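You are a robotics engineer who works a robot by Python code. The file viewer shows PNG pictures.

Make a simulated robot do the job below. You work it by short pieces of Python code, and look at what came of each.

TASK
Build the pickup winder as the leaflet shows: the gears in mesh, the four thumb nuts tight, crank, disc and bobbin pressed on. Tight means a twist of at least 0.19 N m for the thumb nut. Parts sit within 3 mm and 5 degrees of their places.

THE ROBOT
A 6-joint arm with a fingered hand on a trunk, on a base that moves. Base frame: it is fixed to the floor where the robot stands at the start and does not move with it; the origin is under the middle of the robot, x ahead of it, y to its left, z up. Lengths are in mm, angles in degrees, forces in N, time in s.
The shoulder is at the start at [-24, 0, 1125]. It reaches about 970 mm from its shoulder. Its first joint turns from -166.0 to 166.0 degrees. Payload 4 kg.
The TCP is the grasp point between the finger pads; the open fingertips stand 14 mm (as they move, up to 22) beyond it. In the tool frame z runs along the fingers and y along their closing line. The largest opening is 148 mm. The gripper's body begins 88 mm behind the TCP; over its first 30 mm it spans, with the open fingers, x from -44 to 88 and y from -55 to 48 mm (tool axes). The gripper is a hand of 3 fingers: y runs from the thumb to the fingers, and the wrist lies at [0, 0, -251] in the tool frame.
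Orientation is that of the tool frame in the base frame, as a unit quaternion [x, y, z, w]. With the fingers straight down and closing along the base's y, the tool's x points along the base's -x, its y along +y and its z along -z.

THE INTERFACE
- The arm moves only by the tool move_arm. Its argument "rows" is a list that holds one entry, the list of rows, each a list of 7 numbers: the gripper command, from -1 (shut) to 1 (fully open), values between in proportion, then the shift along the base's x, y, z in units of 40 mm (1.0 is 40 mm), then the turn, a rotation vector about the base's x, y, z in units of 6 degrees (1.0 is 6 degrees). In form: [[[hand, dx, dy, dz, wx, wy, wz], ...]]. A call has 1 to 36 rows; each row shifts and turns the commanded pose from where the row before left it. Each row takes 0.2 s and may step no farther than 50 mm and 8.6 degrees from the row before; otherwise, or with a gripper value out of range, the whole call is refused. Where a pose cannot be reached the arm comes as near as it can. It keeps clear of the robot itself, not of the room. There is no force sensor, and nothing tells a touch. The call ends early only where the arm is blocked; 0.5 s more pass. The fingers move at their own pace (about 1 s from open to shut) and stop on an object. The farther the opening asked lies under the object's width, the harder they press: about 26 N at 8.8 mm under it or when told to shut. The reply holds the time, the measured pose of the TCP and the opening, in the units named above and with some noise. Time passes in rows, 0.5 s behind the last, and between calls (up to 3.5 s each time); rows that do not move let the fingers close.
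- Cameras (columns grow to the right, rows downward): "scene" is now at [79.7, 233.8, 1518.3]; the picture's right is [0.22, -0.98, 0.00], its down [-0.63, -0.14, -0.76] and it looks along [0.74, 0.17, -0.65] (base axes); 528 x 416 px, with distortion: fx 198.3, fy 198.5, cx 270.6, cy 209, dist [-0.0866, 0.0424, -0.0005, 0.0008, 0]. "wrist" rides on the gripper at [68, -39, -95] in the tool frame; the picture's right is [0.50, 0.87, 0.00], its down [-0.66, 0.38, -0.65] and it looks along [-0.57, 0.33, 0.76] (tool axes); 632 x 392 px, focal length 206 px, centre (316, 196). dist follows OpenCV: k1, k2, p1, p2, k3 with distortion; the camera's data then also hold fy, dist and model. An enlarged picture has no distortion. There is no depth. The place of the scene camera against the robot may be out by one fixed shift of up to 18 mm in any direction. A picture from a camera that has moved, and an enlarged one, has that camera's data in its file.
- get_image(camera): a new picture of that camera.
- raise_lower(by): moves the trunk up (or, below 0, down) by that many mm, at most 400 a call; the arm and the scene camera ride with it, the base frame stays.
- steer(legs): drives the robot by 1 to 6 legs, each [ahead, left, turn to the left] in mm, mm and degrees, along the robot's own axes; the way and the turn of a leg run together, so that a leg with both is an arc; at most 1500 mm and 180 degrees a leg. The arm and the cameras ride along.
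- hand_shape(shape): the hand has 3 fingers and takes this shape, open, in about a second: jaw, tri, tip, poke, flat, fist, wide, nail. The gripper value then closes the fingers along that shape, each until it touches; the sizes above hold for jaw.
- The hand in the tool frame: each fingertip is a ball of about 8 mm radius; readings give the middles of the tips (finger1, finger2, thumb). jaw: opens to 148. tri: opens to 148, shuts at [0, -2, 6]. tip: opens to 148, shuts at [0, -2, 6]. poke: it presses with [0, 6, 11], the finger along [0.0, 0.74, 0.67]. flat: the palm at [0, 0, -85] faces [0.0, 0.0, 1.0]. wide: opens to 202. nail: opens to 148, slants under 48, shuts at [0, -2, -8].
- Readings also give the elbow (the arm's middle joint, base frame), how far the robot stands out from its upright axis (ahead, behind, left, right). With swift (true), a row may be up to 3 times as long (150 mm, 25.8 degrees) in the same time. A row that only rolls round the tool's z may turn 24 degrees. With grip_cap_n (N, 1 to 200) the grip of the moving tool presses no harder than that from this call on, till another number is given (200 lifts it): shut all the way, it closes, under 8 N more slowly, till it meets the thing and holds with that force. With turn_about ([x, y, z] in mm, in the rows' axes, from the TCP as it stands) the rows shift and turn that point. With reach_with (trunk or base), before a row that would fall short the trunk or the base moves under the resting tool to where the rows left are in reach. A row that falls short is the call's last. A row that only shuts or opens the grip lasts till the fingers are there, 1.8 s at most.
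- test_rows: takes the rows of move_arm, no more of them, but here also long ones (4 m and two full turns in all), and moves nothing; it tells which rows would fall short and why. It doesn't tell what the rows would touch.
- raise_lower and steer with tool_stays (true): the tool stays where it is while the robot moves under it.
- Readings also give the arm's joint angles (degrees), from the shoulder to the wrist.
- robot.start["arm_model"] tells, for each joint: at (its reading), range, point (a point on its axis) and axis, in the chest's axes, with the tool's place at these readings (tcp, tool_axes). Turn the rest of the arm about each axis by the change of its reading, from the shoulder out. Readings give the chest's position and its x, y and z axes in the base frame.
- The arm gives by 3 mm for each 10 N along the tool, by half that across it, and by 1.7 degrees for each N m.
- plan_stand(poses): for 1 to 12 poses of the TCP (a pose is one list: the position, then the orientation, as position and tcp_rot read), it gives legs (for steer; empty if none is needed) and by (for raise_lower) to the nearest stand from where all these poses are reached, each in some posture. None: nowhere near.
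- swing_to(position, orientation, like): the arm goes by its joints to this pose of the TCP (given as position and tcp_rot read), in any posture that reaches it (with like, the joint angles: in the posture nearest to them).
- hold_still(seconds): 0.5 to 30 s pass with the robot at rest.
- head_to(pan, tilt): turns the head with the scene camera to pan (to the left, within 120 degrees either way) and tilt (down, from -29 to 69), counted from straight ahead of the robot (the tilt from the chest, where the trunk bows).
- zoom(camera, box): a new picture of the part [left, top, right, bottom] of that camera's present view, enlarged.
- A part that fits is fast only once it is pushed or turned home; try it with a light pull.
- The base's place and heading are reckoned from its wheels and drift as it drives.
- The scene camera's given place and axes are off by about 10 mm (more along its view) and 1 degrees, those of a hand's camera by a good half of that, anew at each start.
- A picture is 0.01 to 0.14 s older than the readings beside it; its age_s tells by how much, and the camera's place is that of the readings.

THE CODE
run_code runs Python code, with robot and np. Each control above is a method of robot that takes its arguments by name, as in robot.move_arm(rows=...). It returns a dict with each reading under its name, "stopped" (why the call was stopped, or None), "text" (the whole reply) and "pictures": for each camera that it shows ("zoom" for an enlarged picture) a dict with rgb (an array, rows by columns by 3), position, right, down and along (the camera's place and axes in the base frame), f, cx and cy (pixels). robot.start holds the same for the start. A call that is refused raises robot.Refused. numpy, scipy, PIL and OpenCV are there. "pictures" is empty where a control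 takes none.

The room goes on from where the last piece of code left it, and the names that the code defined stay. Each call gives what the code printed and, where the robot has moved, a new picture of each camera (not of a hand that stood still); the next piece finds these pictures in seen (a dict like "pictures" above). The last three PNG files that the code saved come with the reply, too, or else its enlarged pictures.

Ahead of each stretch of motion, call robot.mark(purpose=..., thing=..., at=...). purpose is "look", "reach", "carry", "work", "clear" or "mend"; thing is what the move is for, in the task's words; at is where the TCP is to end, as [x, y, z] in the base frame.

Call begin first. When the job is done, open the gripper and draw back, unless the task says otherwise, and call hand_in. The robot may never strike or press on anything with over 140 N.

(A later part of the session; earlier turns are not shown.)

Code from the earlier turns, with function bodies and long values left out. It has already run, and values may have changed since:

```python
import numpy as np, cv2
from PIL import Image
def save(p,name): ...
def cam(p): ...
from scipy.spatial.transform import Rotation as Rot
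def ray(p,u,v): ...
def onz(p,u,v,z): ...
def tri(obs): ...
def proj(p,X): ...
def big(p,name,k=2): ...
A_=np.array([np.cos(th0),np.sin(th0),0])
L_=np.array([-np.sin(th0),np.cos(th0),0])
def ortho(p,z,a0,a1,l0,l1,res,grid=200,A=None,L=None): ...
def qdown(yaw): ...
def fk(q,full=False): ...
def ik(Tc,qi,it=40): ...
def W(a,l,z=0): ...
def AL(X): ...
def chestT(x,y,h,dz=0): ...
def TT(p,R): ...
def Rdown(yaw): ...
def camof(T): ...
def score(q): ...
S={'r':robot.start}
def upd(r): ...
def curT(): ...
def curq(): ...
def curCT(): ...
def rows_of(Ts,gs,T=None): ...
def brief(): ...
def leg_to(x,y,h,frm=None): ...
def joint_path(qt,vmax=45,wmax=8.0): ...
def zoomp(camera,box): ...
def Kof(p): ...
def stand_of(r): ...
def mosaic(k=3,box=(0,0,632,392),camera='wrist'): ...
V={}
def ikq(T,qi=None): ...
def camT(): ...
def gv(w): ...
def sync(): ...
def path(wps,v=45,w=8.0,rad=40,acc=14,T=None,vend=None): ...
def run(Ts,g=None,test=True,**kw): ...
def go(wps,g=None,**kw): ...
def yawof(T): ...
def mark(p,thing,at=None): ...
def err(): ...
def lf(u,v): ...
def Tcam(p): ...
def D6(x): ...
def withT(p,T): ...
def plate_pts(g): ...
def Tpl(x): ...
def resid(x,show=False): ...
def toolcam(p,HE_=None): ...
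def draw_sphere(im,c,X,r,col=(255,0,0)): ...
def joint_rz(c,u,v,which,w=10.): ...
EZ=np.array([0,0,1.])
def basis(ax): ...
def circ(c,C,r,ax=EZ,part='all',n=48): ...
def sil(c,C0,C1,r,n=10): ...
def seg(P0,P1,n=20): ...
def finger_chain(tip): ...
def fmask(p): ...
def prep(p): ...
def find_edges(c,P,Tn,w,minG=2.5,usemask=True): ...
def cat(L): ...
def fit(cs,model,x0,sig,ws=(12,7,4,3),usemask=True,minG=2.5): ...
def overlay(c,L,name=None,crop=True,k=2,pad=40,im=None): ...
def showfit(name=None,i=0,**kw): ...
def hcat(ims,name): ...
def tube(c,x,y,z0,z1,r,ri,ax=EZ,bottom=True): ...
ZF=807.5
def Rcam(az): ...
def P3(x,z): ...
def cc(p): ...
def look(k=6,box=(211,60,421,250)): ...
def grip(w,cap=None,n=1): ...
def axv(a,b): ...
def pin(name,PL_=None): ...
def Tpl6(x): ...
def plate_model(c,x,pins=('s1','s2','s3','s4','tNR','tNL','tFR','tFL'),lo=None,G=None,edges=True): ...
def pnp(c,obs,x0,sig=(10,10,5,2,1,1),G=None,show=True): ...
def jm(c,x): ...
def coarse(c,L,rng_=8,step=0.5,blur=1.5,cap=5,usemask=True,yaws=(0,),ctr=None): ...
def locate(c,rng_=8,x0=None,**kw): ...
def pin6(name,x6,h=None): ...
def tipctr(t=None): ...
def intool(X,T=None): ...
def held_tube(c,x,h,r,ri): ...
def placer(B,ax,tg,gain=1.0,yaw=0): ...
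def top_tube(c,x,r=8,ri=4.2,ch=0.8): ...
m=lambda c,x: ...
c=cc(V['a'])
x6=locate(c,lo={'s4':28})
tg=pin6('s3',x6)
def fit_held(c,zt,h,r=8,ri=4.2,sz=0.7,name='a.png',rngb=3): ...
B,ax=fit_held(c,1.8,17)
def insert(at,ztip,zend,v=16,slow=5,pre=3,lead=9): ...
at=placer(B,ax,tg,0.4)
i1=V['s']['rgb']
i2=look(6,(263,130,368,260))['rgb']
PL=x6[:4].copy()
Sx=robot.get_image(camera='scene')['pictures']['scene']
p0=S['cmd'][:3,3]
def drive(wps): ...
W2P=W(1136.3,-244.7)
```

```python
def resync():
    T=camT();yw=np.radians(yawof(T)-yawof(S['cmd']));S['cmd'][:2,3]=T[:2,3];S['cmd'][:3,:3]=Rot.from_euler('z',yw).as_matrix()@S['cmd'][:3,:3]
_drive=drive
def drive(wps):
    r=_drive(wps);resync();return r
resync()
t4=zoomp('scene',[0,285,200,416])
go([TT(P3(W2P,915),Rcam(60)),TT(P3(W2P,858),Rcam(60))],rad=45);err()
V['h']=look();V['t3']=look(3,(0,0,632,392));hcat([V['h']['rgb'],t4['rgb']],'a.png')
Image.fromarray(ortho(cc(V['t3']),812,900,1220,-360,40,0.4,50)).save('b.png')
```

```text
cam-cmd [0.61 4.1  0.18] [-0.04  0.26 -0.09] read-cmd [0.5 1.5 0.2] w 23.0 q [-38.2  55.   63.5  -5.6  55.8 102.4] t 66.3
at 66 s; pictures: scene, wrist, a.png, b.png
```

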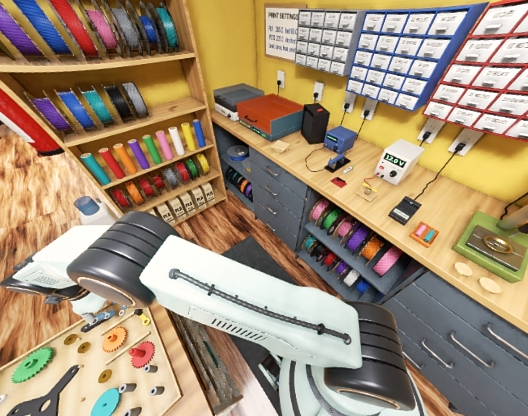

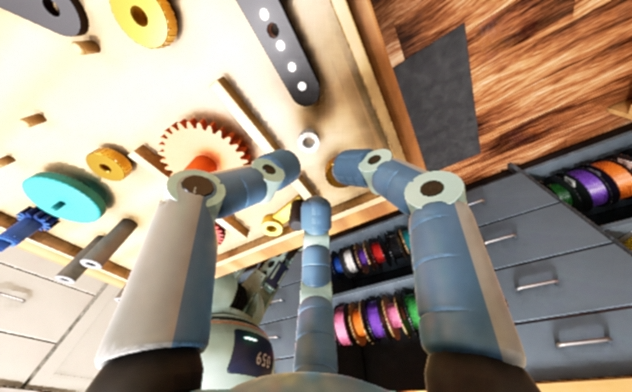

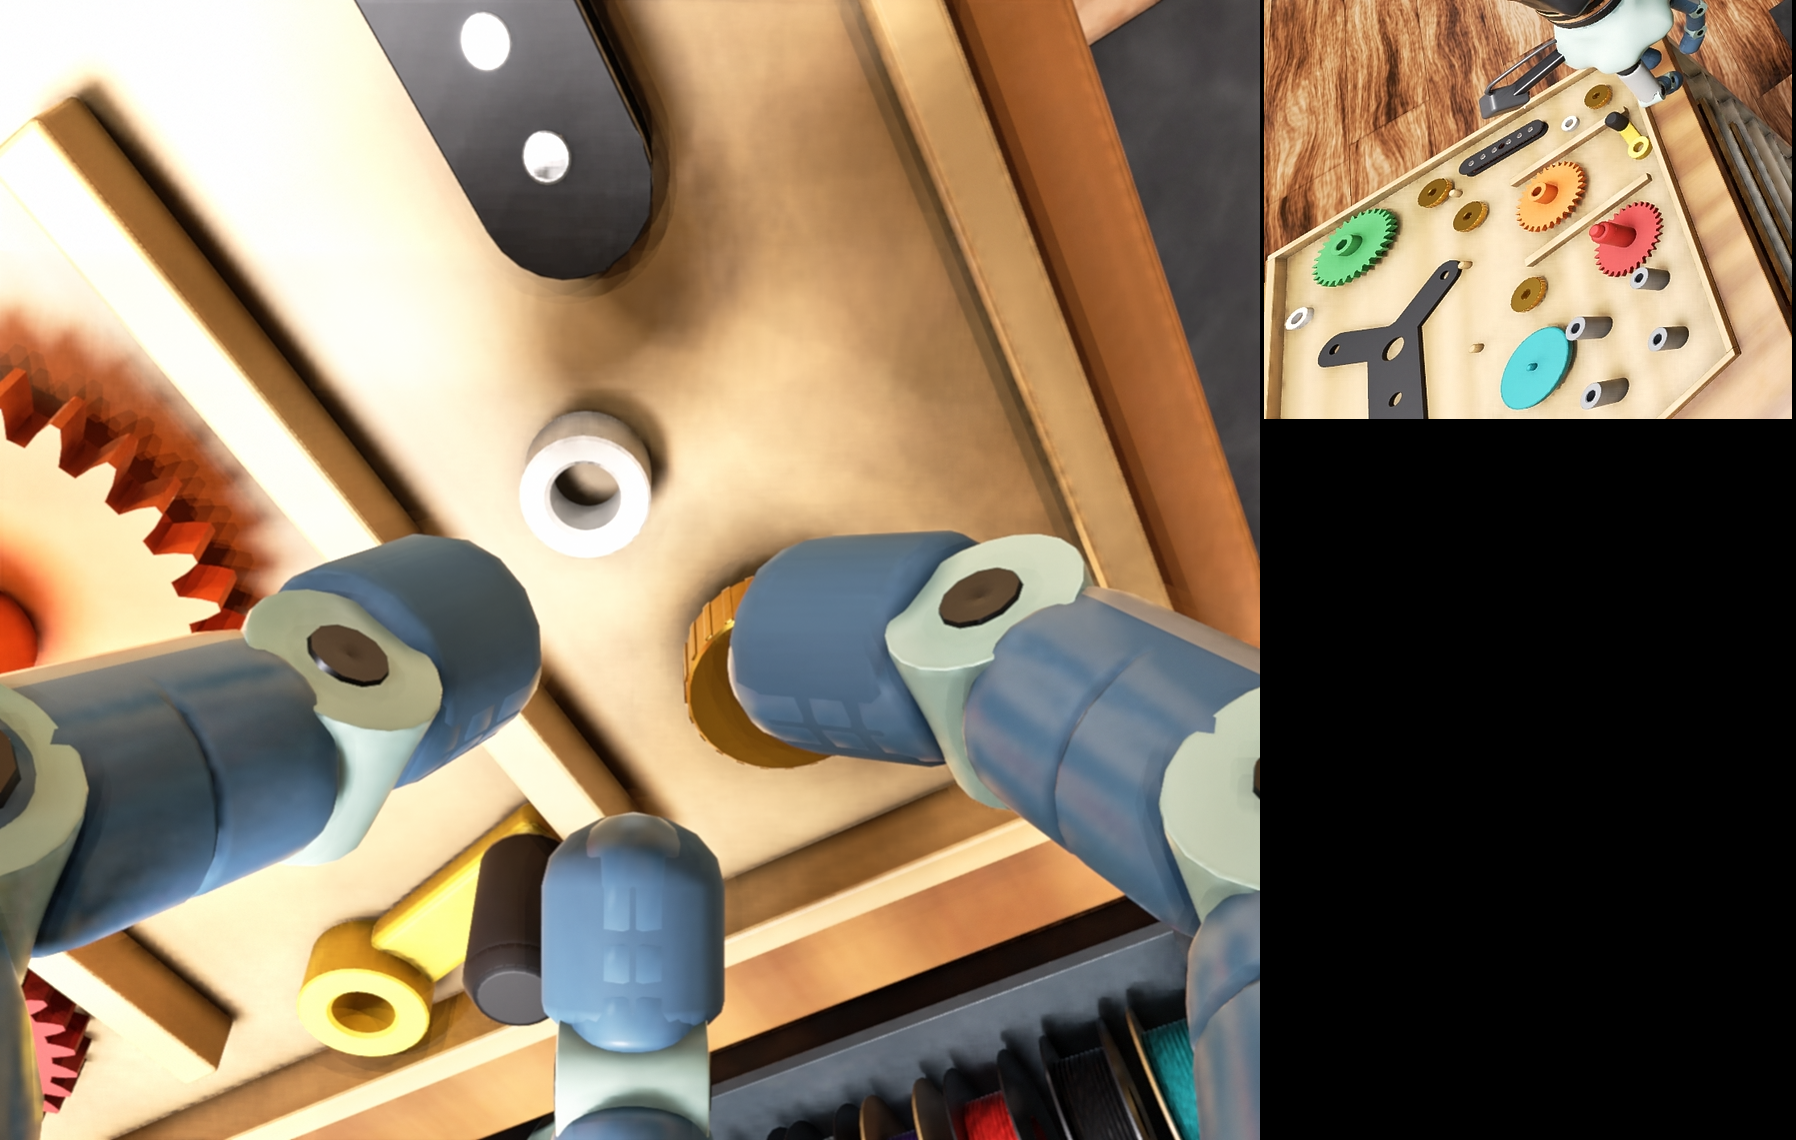

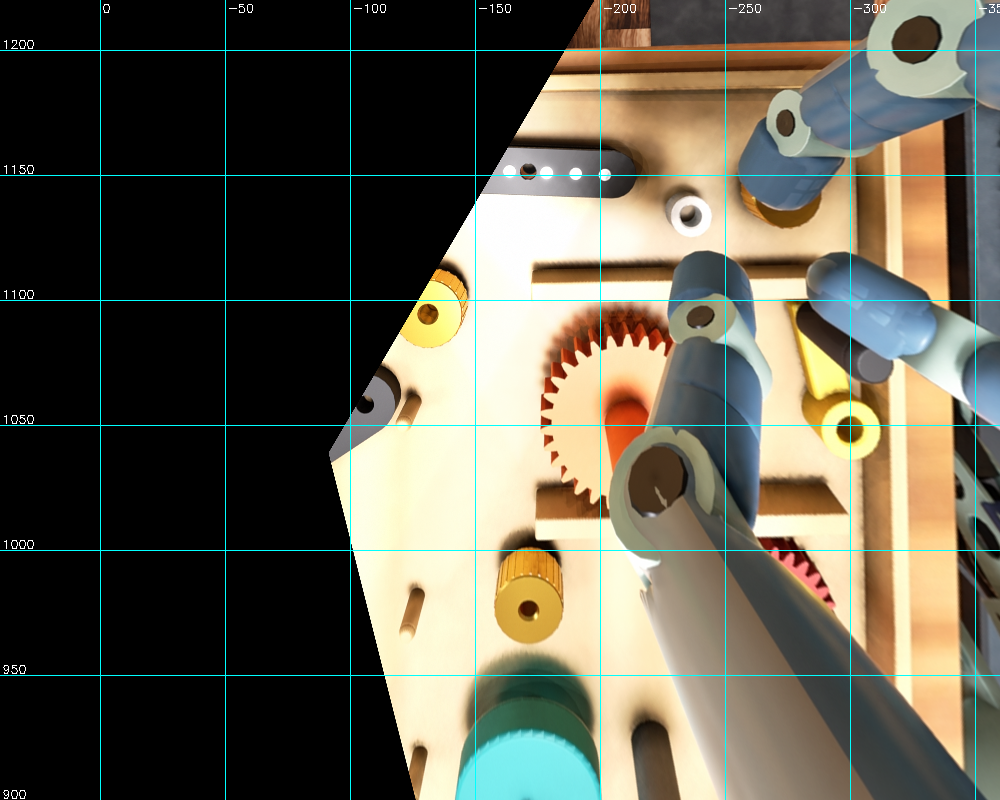

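```python
c=cc(V['h']);p=onz(c,585,495,815.5)
def ring(c,x,r=8,ri=4.2,ch=.8):
    C1=np.array(x[:3]);C0=C1-EZ*x[3]
    return [circ(c,C1,ri+ch,EZ,(-70,70)),circ(c,C1-EZ*ch,ri,EZ,(110,250)),circ(c,C1-EZ*0.4,r,EZ,(95,265),48),sil(c,C0+EZ,C1-EZ,r,6),circ(c,C0+EZ*.3,r,EZ,(-70,70))]
xw=fit(c,ring,[*p,8],[5,5,2,1],ws=(5,4,3),minG=1.2);print(AL(xw[:3]),xw[3],S['q'],S['sd']);showfit('a.png',k=3)
print('divider',[AL(onz(c,u,v,ZF)).round(1) for u,v in [(80,100),(420,520)]],[AL(onz(c,u,v,z)).round(1) for z in (817.5,819.5) for u,v in [(37,118),(385,545)]])
print('nut',AL(onz(c,685,680,819)),AL(onz(c,780,768,819)),'bobbin',AL(onz(c,565,278,822)))
```

```text
[1133.746 -236.236  813.296] 8.647408928715544 n=108 in=0.72 med=0.55 [0.105 0.399 0.77  0.264]
divider [array([1110.2, -173.4,  807.5]), array([1112.2, -230.1,  807.5])] [array([1109.8, -172.8,  817.5]), array([1110.7, -227.2,  817.5]), array([1110.7, -172.9,  819.5]), array([1111.7, -226.6,  819.5])]
nut [1133.571 -262.153  819.   ] [1137.941 -281.619  819.   ] bobbin [1147.692 -210.7    822.   ]
at 66 s; pictures: a.png
```

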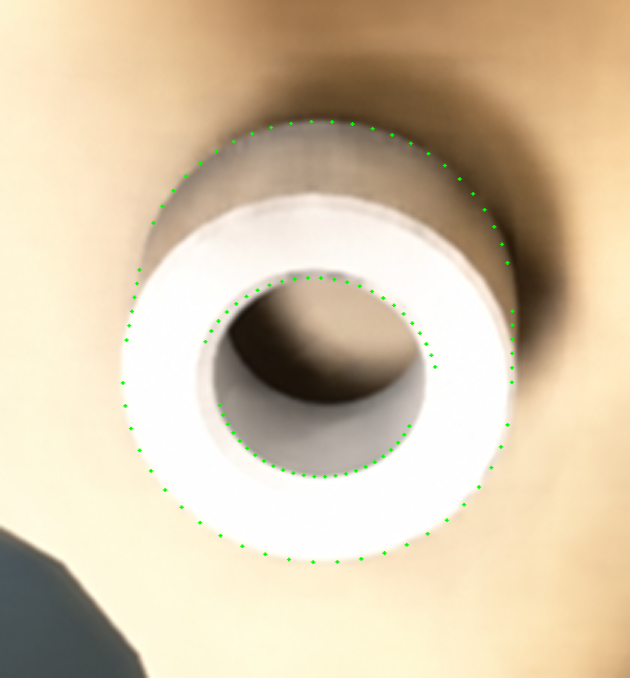

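```python
xw=fit(c,ring,[*p,8],[5,5,.02,.3],ws=(4,3),minG=1.2);print(AL(xw[:3]))
GOFF=np.array([0.3,0.8,0])   # where the closed fingers centre a part, tool frame
def gpose(X,z,az): R=Rcam(az);return TT(P3(X,z)-R@GOFF,R)
Tg=gpose(xw,821.0,60)
mark('reach','white spacer',Tg[:3,3])
go([gpose(xw,836,60),Tg],v=14,rad=6);err();print(S['r']['fingertips'])
i0=look(6,(263,130,368,230))['rgb']
grip(None,7)
i1=look(6,(263,130,368,230))['rgb']
mark('carry','white spacer')
go([gpose(xw,850,60)],v=12);print(S['r']['width'],S['r']['fingertips'])
V['g']=look(6,(263,130,368,230));hcat([i0,i1,V['g']['rgb']],'a.png')
```

```text
[1134.514 -235.226  815.499]
cam-cmd [ 1.45  1.58 -0.43] [-0.05  0.05  0.05] read-cmd [2.1 2.1 0. ] w 23.0 q [-38.7  59.3  61.4  -5.8  53.7 103.2] t 67.4
[[16.6, 10.1, 5.7], [-15.9, 9.4, 6.0], [0.1, -20.8, 6.2]]
w 7.4 [[13.0, 7.3, 6.7], [-12.0, 7.3, 5.7], [-0.3, -11.7, 6.8]] t 68.3
7.9 [[7.6, 5.1, 4.6], [-7.7, 4.0, 4.2], [-0.6, -8.5, 4.0]]
at 69 s; pictures: scene, wrist, a.png
```

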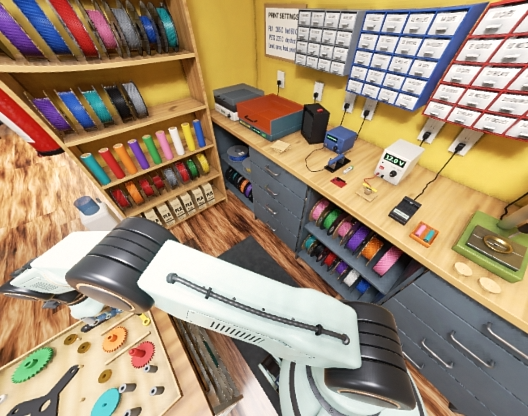

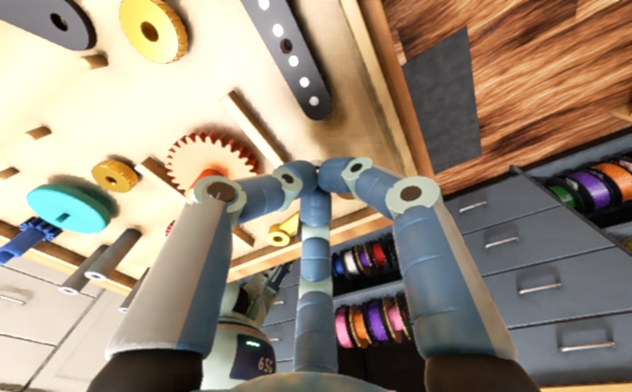

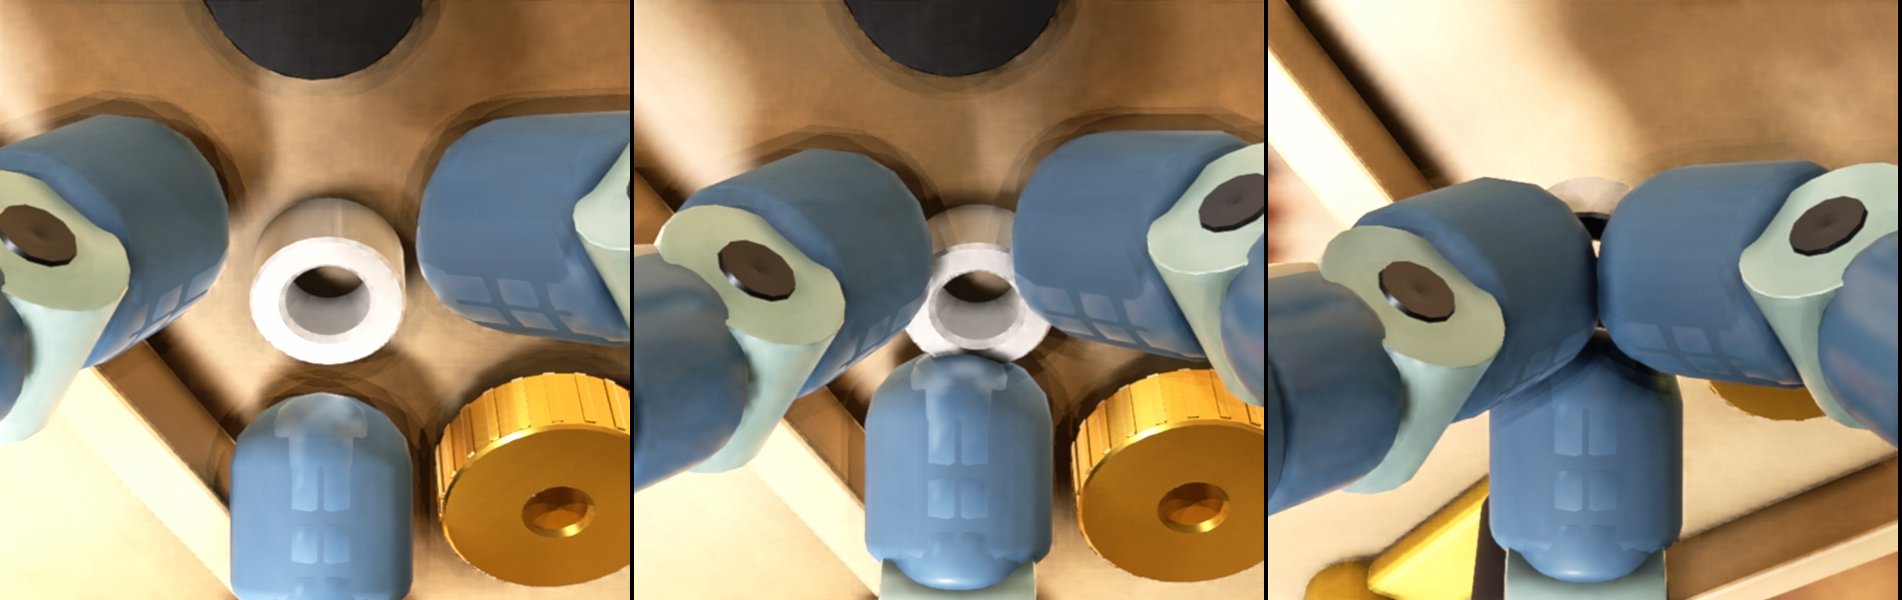

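```python
z=zoomp('scene',[60,270,150,340]);c=cc(V['g'])
im=cv2.resize(V['g']['rgb'][100:400,180:480],None,fx=3,fy=3,interpolation=cv2.INTER_CUBIC)
hcat([im,cv2.resize(z['rgb'],None,fx=2,fy=2,interpolation=cv2.INTER_CUBIC)],'a.png')
print(AL(onz(c,322,178,ZF)),AL(onz(c,322,212,815.5)),AL(onz(c,322,212,835)),AL(S['cmd'][:3,3]))
```

```text
[1130.447 -239.917  807.5  ] [1130.503 -240.019  815.5  ] [1136.899 -229.544  835.   ] [1133.854 -234.683  850.   ]
at 69 s; pictures: a.png
```

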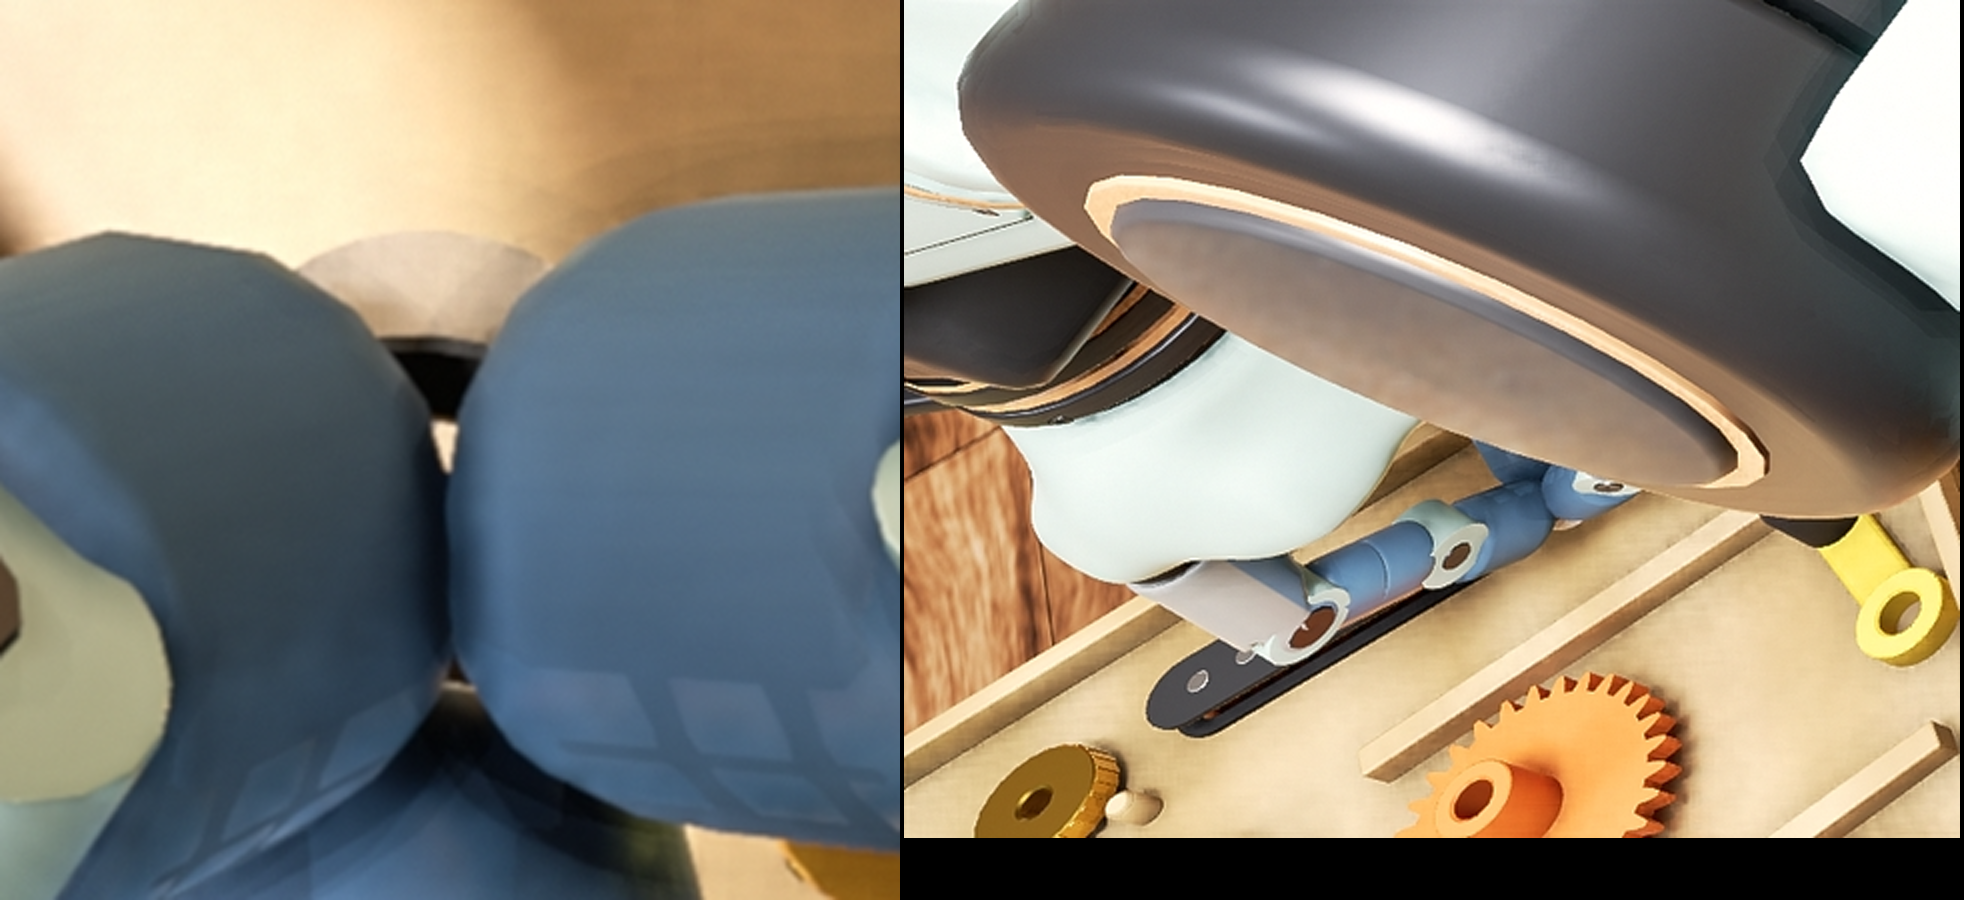

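```python
mark('mend','white spacer',gpose(xw,829,60)[:3,3])
run([gpose(xw,z,60) for z in (838,831,829)],test=False);print(S['r']['width'],S['r']['fingertips'])
V['g']=look();save(V['g'],'a.png')
```

```text
7.9 [[7.6, 5.1, 4.6], [-7.7, 4.0, 4.2], [-0.6, -8.5, 4.0]]
at 70 s; pictures: scene, wrist, a.png
```

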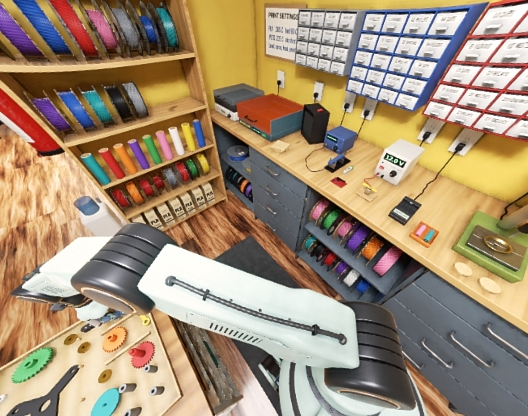

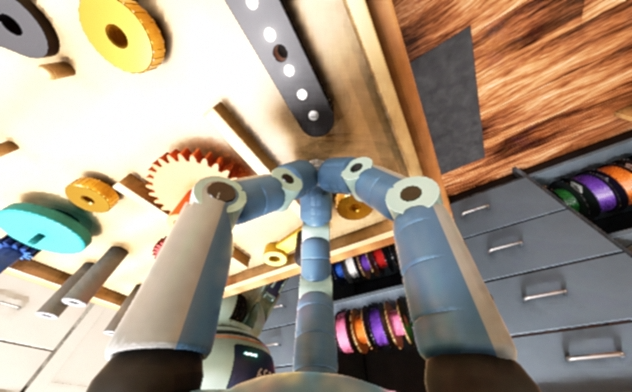

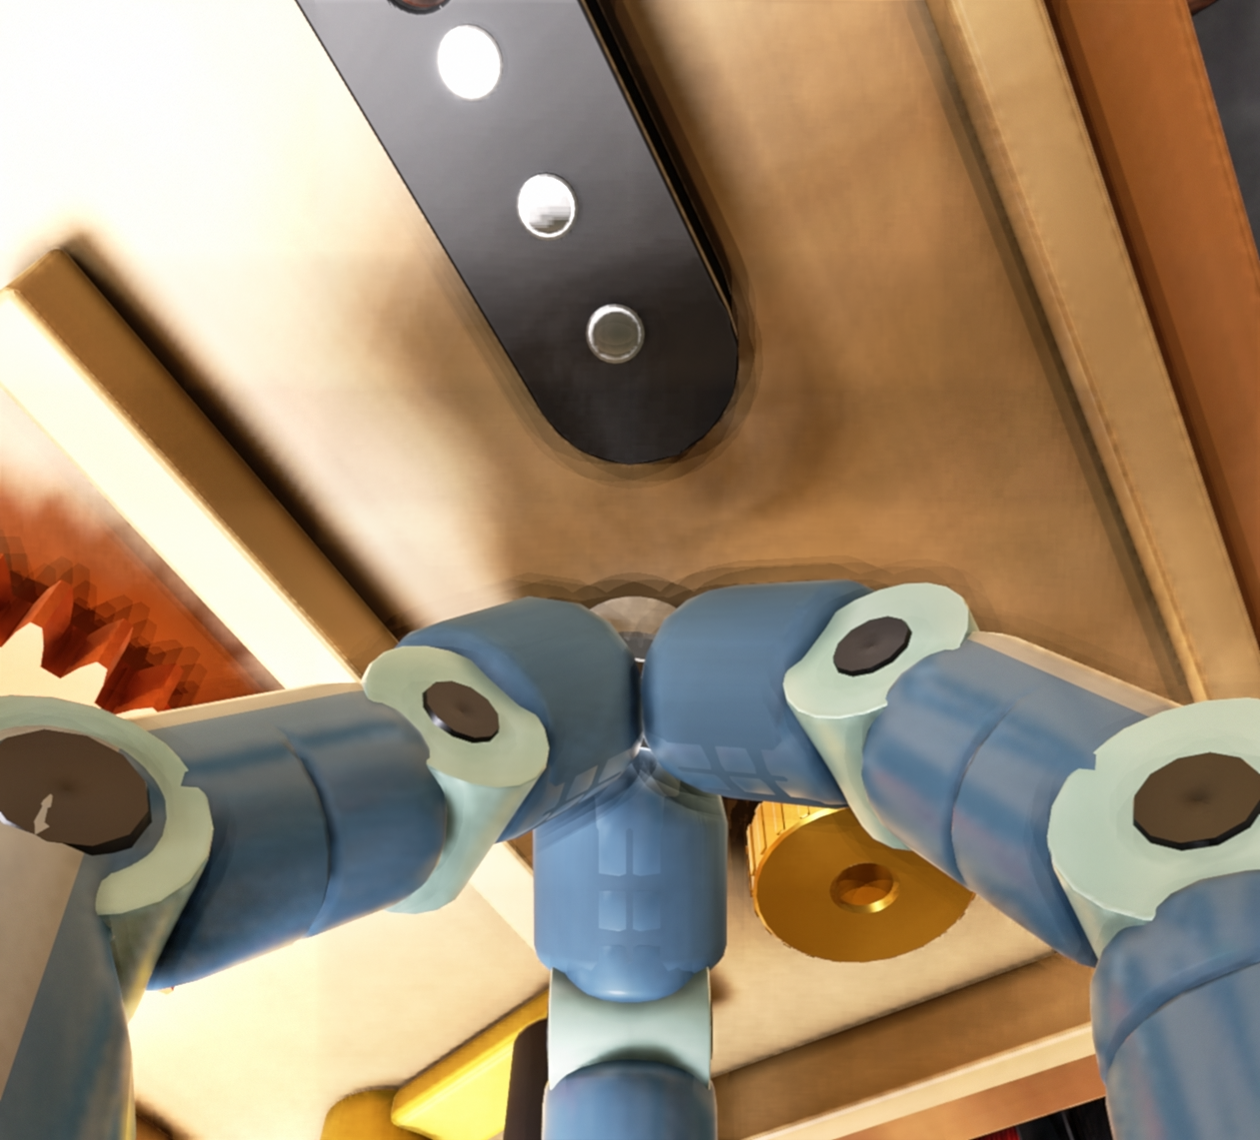

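```python
def patch(): return look(6,(263,130,368,195))
pa=patch();upd(robot.hold_still(seconds=6));pb=patch();print(S['r']['width'],S['r']['fingertips'])
for p in (pa,pb):
    g=p['sm'][160:260,318:330].mean((1,2));d=np.abs(np.gradient(g));print([(i+160,round(d[i],1)) for i in range(1,99) if d[i]>3 and d[i]>=d[i-1] and d[i]>=d[i+1]])
hcat([cv2.resize(p['rgb'][130:380,200:450],None,fx=3,fy=3,interpolation=cv2.INTER_CUBIC) for p in (pa,pb)],'a.png')
```

```text
7.9 [[7.6, 5.1, 4.6], [-7.7, 4.0, 4.2], [-0.6, -8.5, 4.0]]
[(161, np.float32(10.7)), (176, np.float32(27.0)), (201, np.float32(4.2)), (211, np.float32(13.0)), (238, np.float32(20.9)), (241, np.float32(29.6))]
[(161, np.float32(9.8)), (176, np.float32(24.8)), (201, np.float32(4.1)), (211, np.float32(11.2)), (238, np.float32(19.5)), (241, np.float32(27.4))]
at 76 s; pictures: scene, wrist, a.png
```

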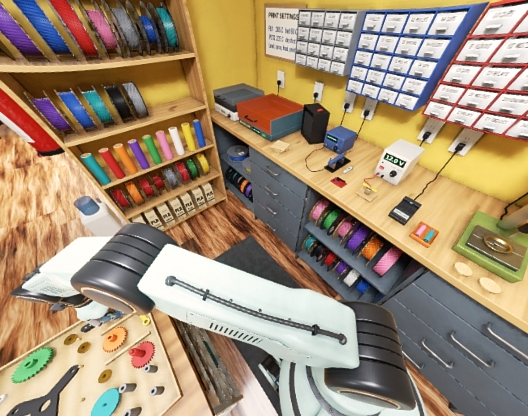

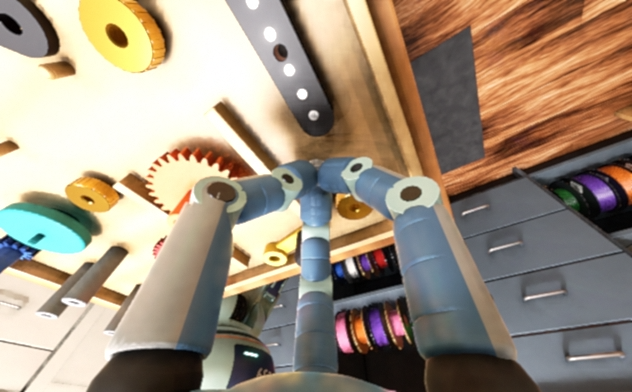

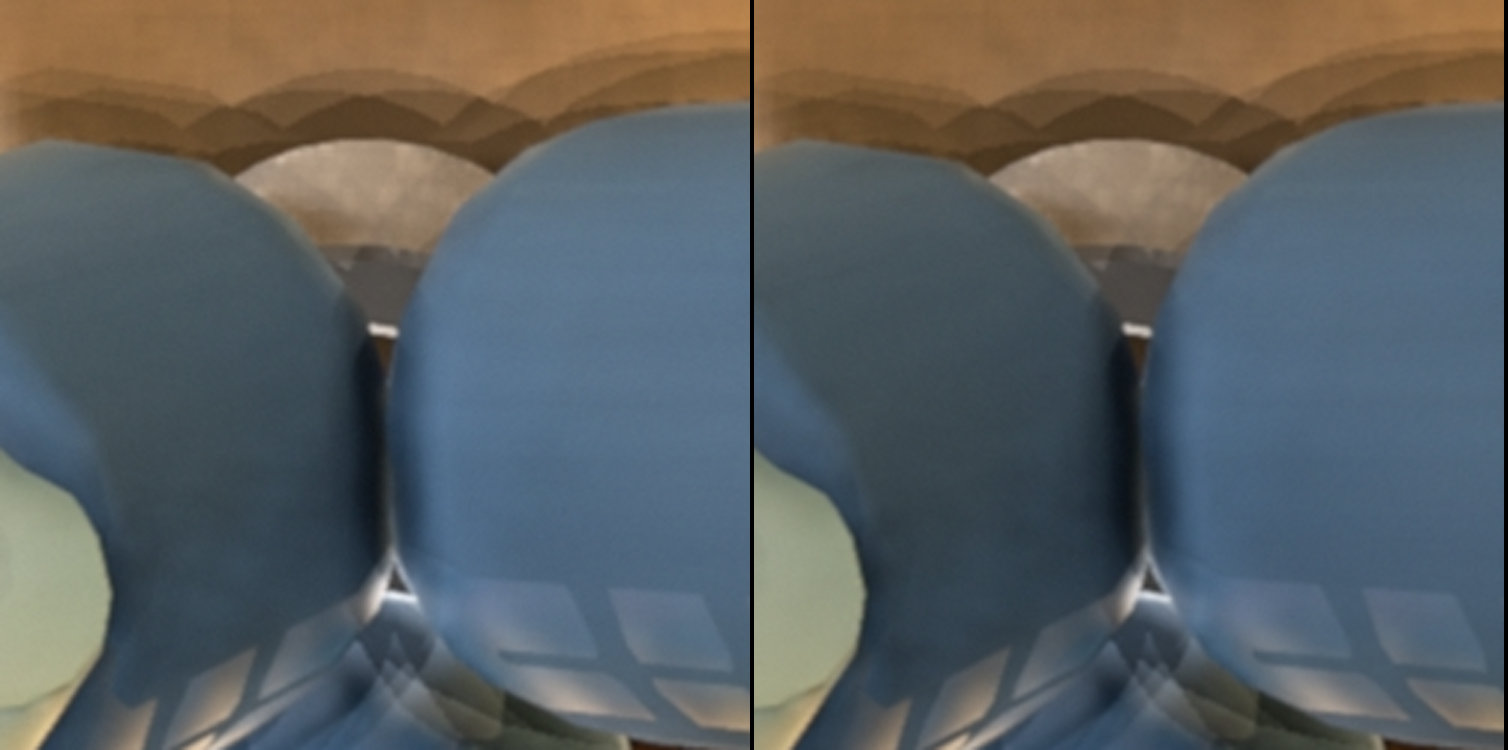

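```python
def baseAL():
    b=S['r']['robot x, y, heading'];return AL([b[0],b[1],0])[:2]
def carry_pose(target,stand,z,az):
    # tool pose now, such that after driving to the stand it is over the target
    b=S['r']['robot x, y, heading'];Rz=Rot.from_euler('z',b[2]-24.8 if abs(b[2]-24.8)>=1 else 0,degrees=True).as_matrix()
    return TT(np.array([b[0],b[1],0])+Rz@(P3(target,z)-W(*stand)),Rz@Rcam(az))
PS=(185,-150)
Tc_=carry_pose(pin('s2'),PS,942,60)
mark('carry','white spacer',P3(pin('s2'),880))
Ts=path([gpose(xw,850,60)],v=10,vend=9);Ts+=path([gpose(xw,925,60),Tc_],T=Ts[-1],v=35,rad=30)
run(Ts);print(S['r']['width'],S['r']['fingertips'])
pc=patch();g=pc['sm'][160:260,318:330].mean((1,2));d=np.abs(np.gradient(g));print([(i+160,round(d[i],1)) for i in range(1,99) if d[i]>3 and d[i]>=d[i-1] and d[i]>=d[i+1]])
save(pc,'a.png')
```

```text
7.9 [[7.6, 5.1, 4.6], [-7.7, 4.0, 4.2], [-0.6, -8.5, 4.0]]
[(211, np.float32(38.8)), (217, np.float32(19.1)), (239, np.float32(4.6))]
at 79 s; pictures: scene, wrist, a.png
```

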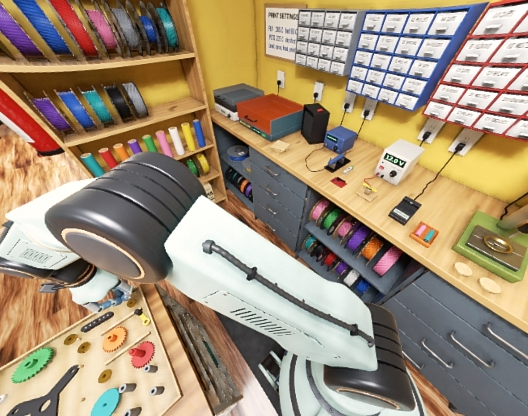

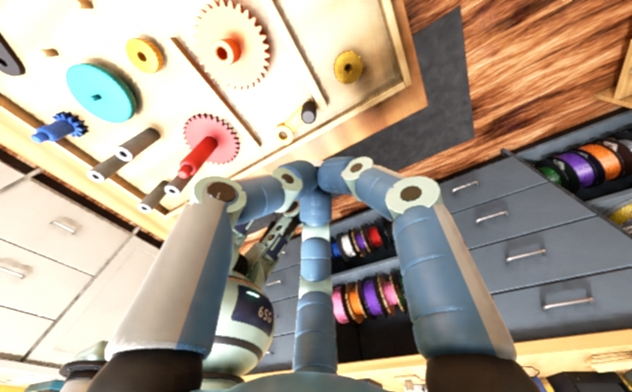

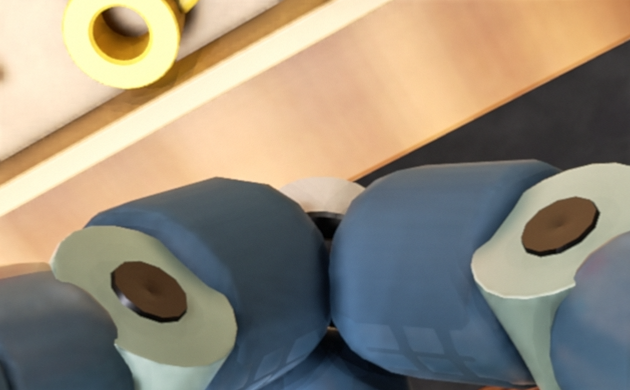

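```python
V['t4']=look(6,(0,0,400,220))
drive([(140,-410),PS]);print(S['r']['width'],S['r']['fingertips'])
V['a']=look(6,(140,0,500,250));c=cc(V['a']);LO={'s4':28,'s3':19}
x6=locate(c,16,lo=LO);tg=pin6('s2',x6)
im=showfit(k=1,crop=False);Image.fromarray(im[0:1300,200:1900]).save('a.png')
```

```text
base [ 183.3 -163.5] 24.9 tcp [628.9 187.6 942. ]
cam-cmd [-0.46  7.38  0.43] [-0.01  0.09  0.26] read-cmd [0.  6.7 1.2] w 7.9 q [-37.5  38.6  81.1  -5.7  54.5 100.8] t 84.8
7.9 [[7.6, 5.1, 4.6], [-7.7, 4.0, 4.2], [-0.6, -8.5, 4.0]]
plate [614.6  221.06 813.53] [26.91  0.    0.39] n=250 in=0.72 med=0.46
at 85 s; pictures: scene, wrist, a.png
```

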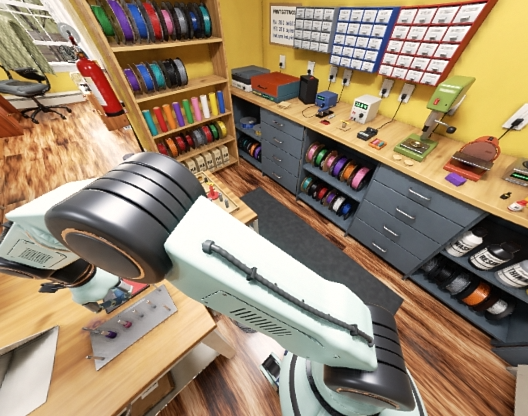

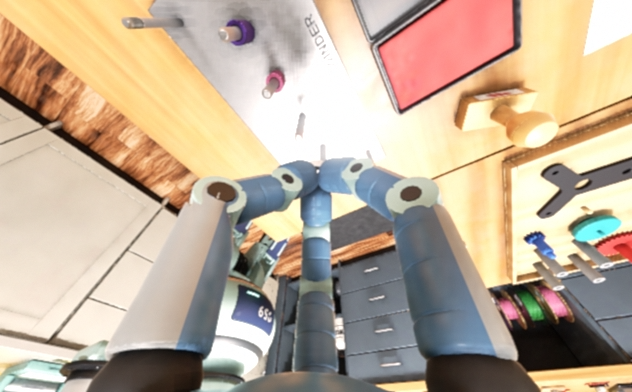

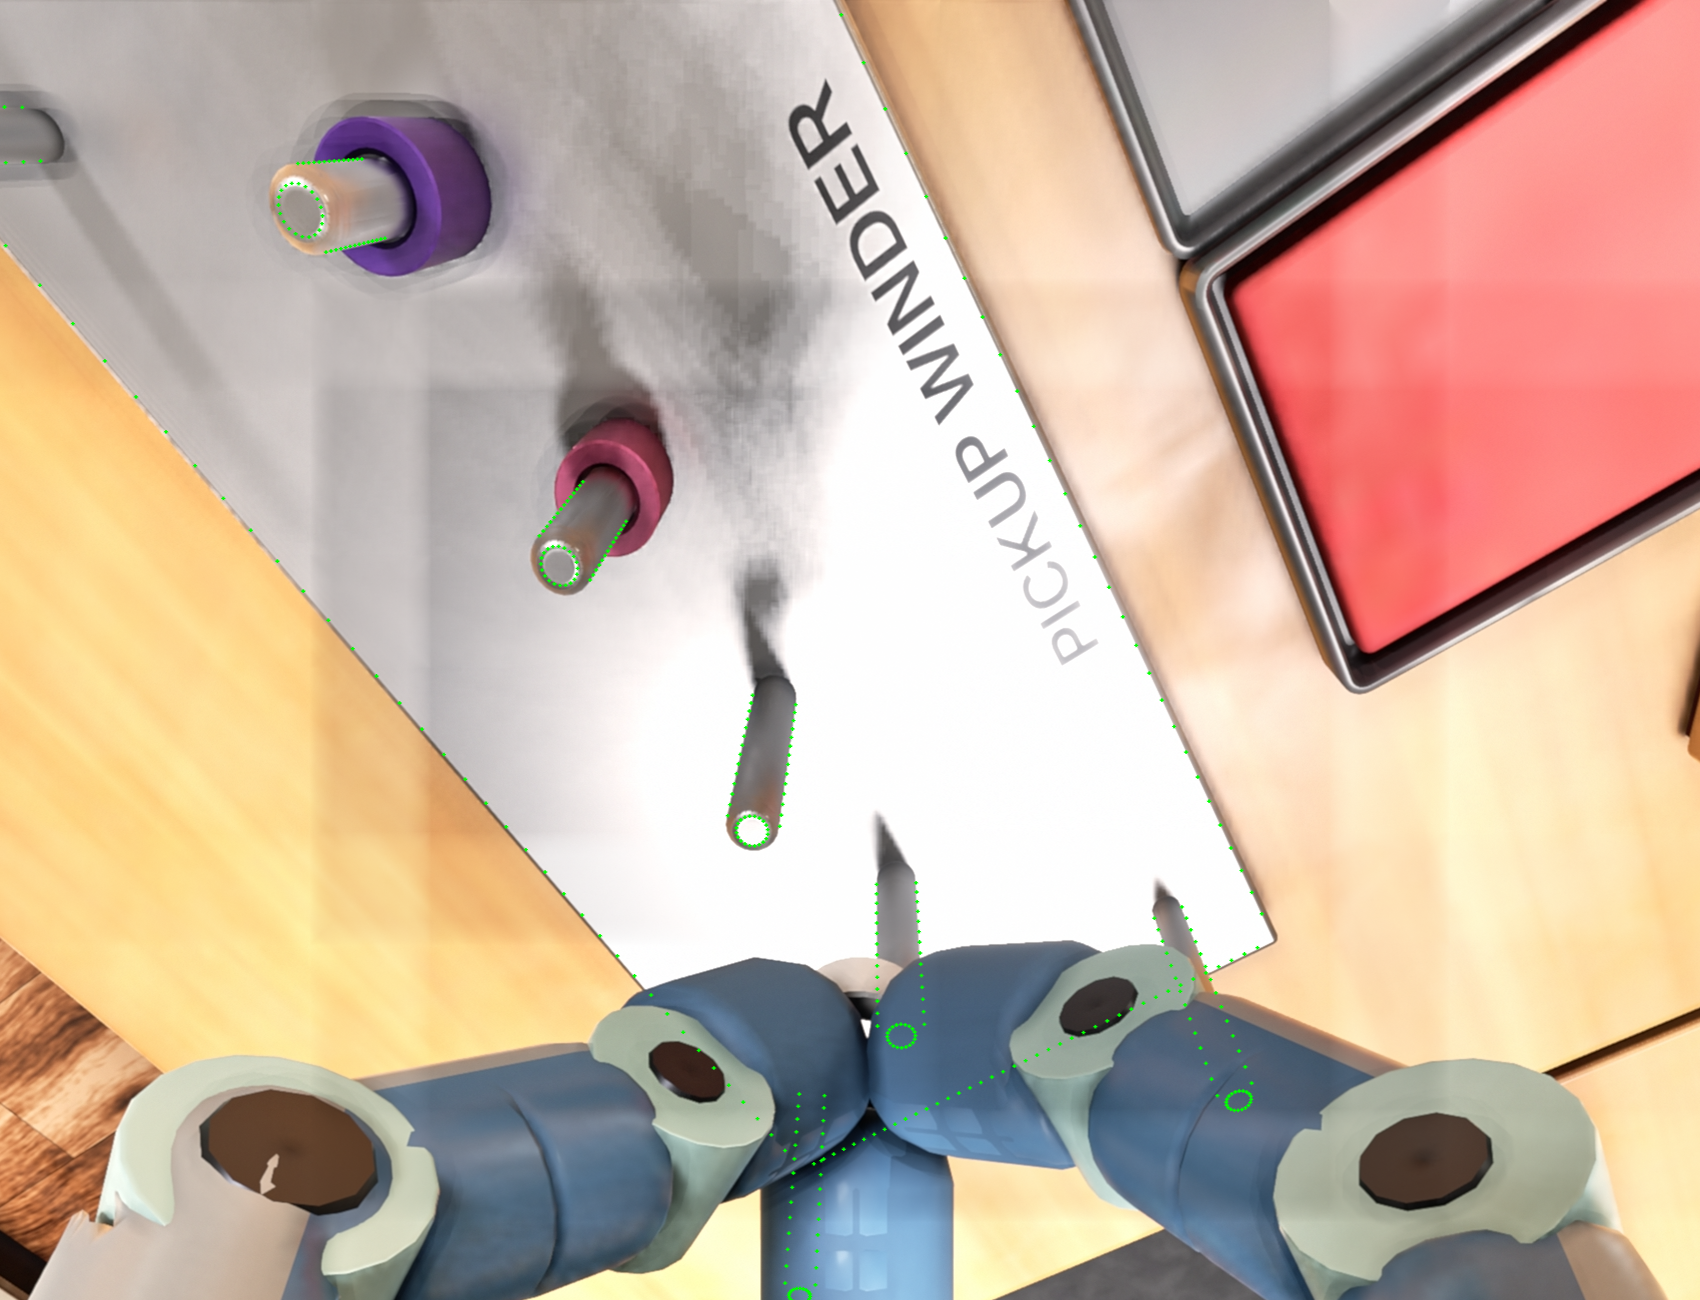

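```python
A0=A_.copy();L0=L_.copy();FR={'o':np.zeros(3),'yaw':0.}
def setframe(ref_al,X,dyaw):
    global A_,L_
    R=Rot.from_euler('z',dyaw,degrees=True).as_matrix();A_=R@A0;L_=R@L0;FR['yaw']=dyaw;FR['o']=P3(X,0)-ref_al[0]*A_-ref_al[1]*L_
def W(a,l,z=0): return FR['o']+a*A_+l*L_+np.array([0,0,z])
def AL(X): X=np.array(X,float)-FR['o'];return np.array([X@A_,X@L_,X[2]])
def Rcam(az): return Rdown(24.6+FR['yaw']+az-210)
PREF=(630.9,221.2,25.35)
def plate_seen(x6):
    global PL
    setframe(PREF,x6[:3],x6[3]-PREF[2]);PL=np.r_[x6[:2],813.5,x6[3]]
def plate_now():
    global PL
    PL=np.r_[W(PREF[0],PREF[1],813.5),PREF[2]+FR['yaw']]
def ortho(p,z,a0,a1,l0,l1,res,grid=50):
    aa=np.arange(a1,a0,-res);ll=np.arange(l1,l0,-res)
    Xf=(aa[:,None,None]*A_+ll[None,:,None]*L_+np.array([0,0,z])+FR['o']).reshape(-1,3)
    uv=proj(p,Xf).reshape(len(aa),len(ll),2).astype(np.float32);uv[((Xf-p['position'])@p['along']).reshape(len(aa),len(ll))<=10]=-100
    im=cv2.remap(np.asarray(p['rgb']).astype(np.uint8),uv[...,0],uv[...,1],cv2.INTER_CUBIC)
    if grid:
        for a in np.arange(np.ceil(a0/grid)*grid,a1,grid):
            y=int(round((a1-a)/res));cv2.line(im,(0,y),(im.shape[1],y),(0,255,255),1);cv2.putText(im,str(int(a)),(2,y-2),0,0.4,(0,0,255),1)
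        for l in np.arange(np.ceil(l0/grid)*grid,l1,grid):
            x_=int(round((l1-l)/res));cv2.line(im,(x_,0),(x_,im.shape[0]),(0,255,255),1);cv2.putText(im,str(int(l)),(x_+2,12),0,0.4,(0,0,255),1)
    return im
def drive(wps):
    b0=list(S['r']['robot x, y, heading']);frm=b0;legs=[];Tb=S['cmd'].copy()
    for w in wps:
        p=W(w[0],w[1]);hh=24.8+FR['yaw']+(w[2] if len(w)>2 else 0)
        if abs(hh-frm[2])<3.0:hh=frm[2]
        legs.append(leg_to(p[0],p[1],hh,frm));frm=[p[0],p[1],hh]
    r=upd(robot.steer(legs=legs));b=r['robot x, y, heading']
    B2=lambda b:TT(np.array([b[0],b[1],0]),Rot.from_euler('z',b[2],degrees=True).as_matrix())
    S['cmd']=B2(b)@np.linalg.inv(B2(b0))@Tb;resync();plate_now()
    print('base',AL([b[0],b[1],0])[:2].round(1),round(b[2]-24.8-FR['yaw'],1),'tcp',AL(S['cmd'][:3,3]).round(1),'t',r['time_s'])
    return r
def carry_pose(target,stand,z,az):
    b=S['r']['robot x, y, heading'];e=b[2]-24.8-FR['yaw'];Rz=Rot.from_euler('z',e if abs(e)>=3 else 0,degrees=True).as_matrix()
    return TT(np.array([b[0],b[1],0])+Rz@(P3(target,z)-W(*stand)),Rz@Rcam(az))
plate_seen(x6)
def ringb(c,x):
    B=np.array(x[:3]);return [circ(c,B+EZ*.3,8,EZ,(-35,35)),circ(c,B+EZ*7.6,8,EZ,(-12,12),12)]
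for zb in (18,19,20):
    B0=(S['cmd']@np.array([0,.5,zb,1]))[:3];s,d,_=coarse(c,ringb(c,B0),3,.2,usemask=False,blur=1)
    xb=fit(c,ringb,B0+d,[3,3,.01],ws=(4,3),usemask=False,minG=1);print(zb,intool(xb),S['q'])
showfit('a.png',k=4,pad=60)
```

```text
18 [ 0.599 -0.156 18.   ] n=30 in=0.77 med=0.26
19 [ 0.079  0.116 19.   ] n=30 in=0.73 med=0.30
20 [-0.416  0.405 20.   ] n=30 in=0.73 med=0.21
at 85 s; pictures: a.png
```

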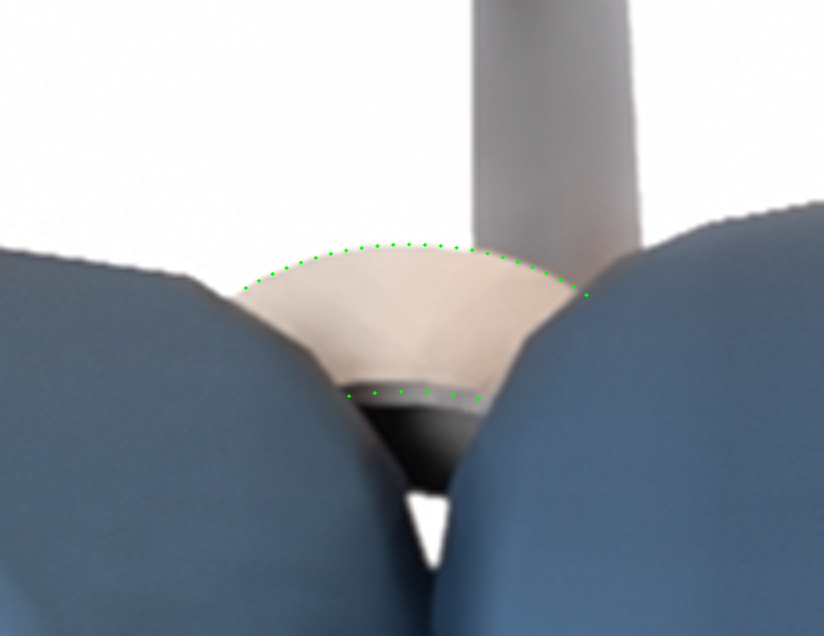

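```python
def untilt(x6):
    Rz=Rot.from_euler('z',x6[3],degrees=True).as_matrix();return (Tpl6(x6)[:3,:3]@Rz.T).T
def aim(B,ax,name,x6,gain=1.0,yaw=0):
    Rt=untilt(x6);tg=B+Rt@(pin6(name,x6)-B)
    return placer(B,Rt@ax,tg,gain,yaw),tg
B=(S['cmd']@np.array([-0.2,.3,19.5,1]))[:3]
at,tg=aim(B,EZ,'s2',x6,0);print(AL(tg))
mark('carry','white spacer',at(tg[2]-7)[:3,3])
Ts=path([at(tg[2]+14),at(tg[2]+3)],v=22,rad=10);Ts+=path([at(tg[2]-7)],v=4,T=Ts[-1]);run(Ts);print(S['r']['width'],S['r']['fingertips'])
V['s']=look();c=cc(V['s']);overlay(c,plate_model(c,x6,lo=LO)+ringb(c,(S['cmd']@np.array([-0.2,.3,19.5,1]))[:3]),'a.png',crop=False,k=1)
```

```text
[631.915 200.203 869.427]
7.9 [[7.8, 3.5, 4.0], [-6.7, 4.3, 2.1], [0.7, -6.9, 4.4]]
at 87 s; pictures: scene, wrist, a.png
```

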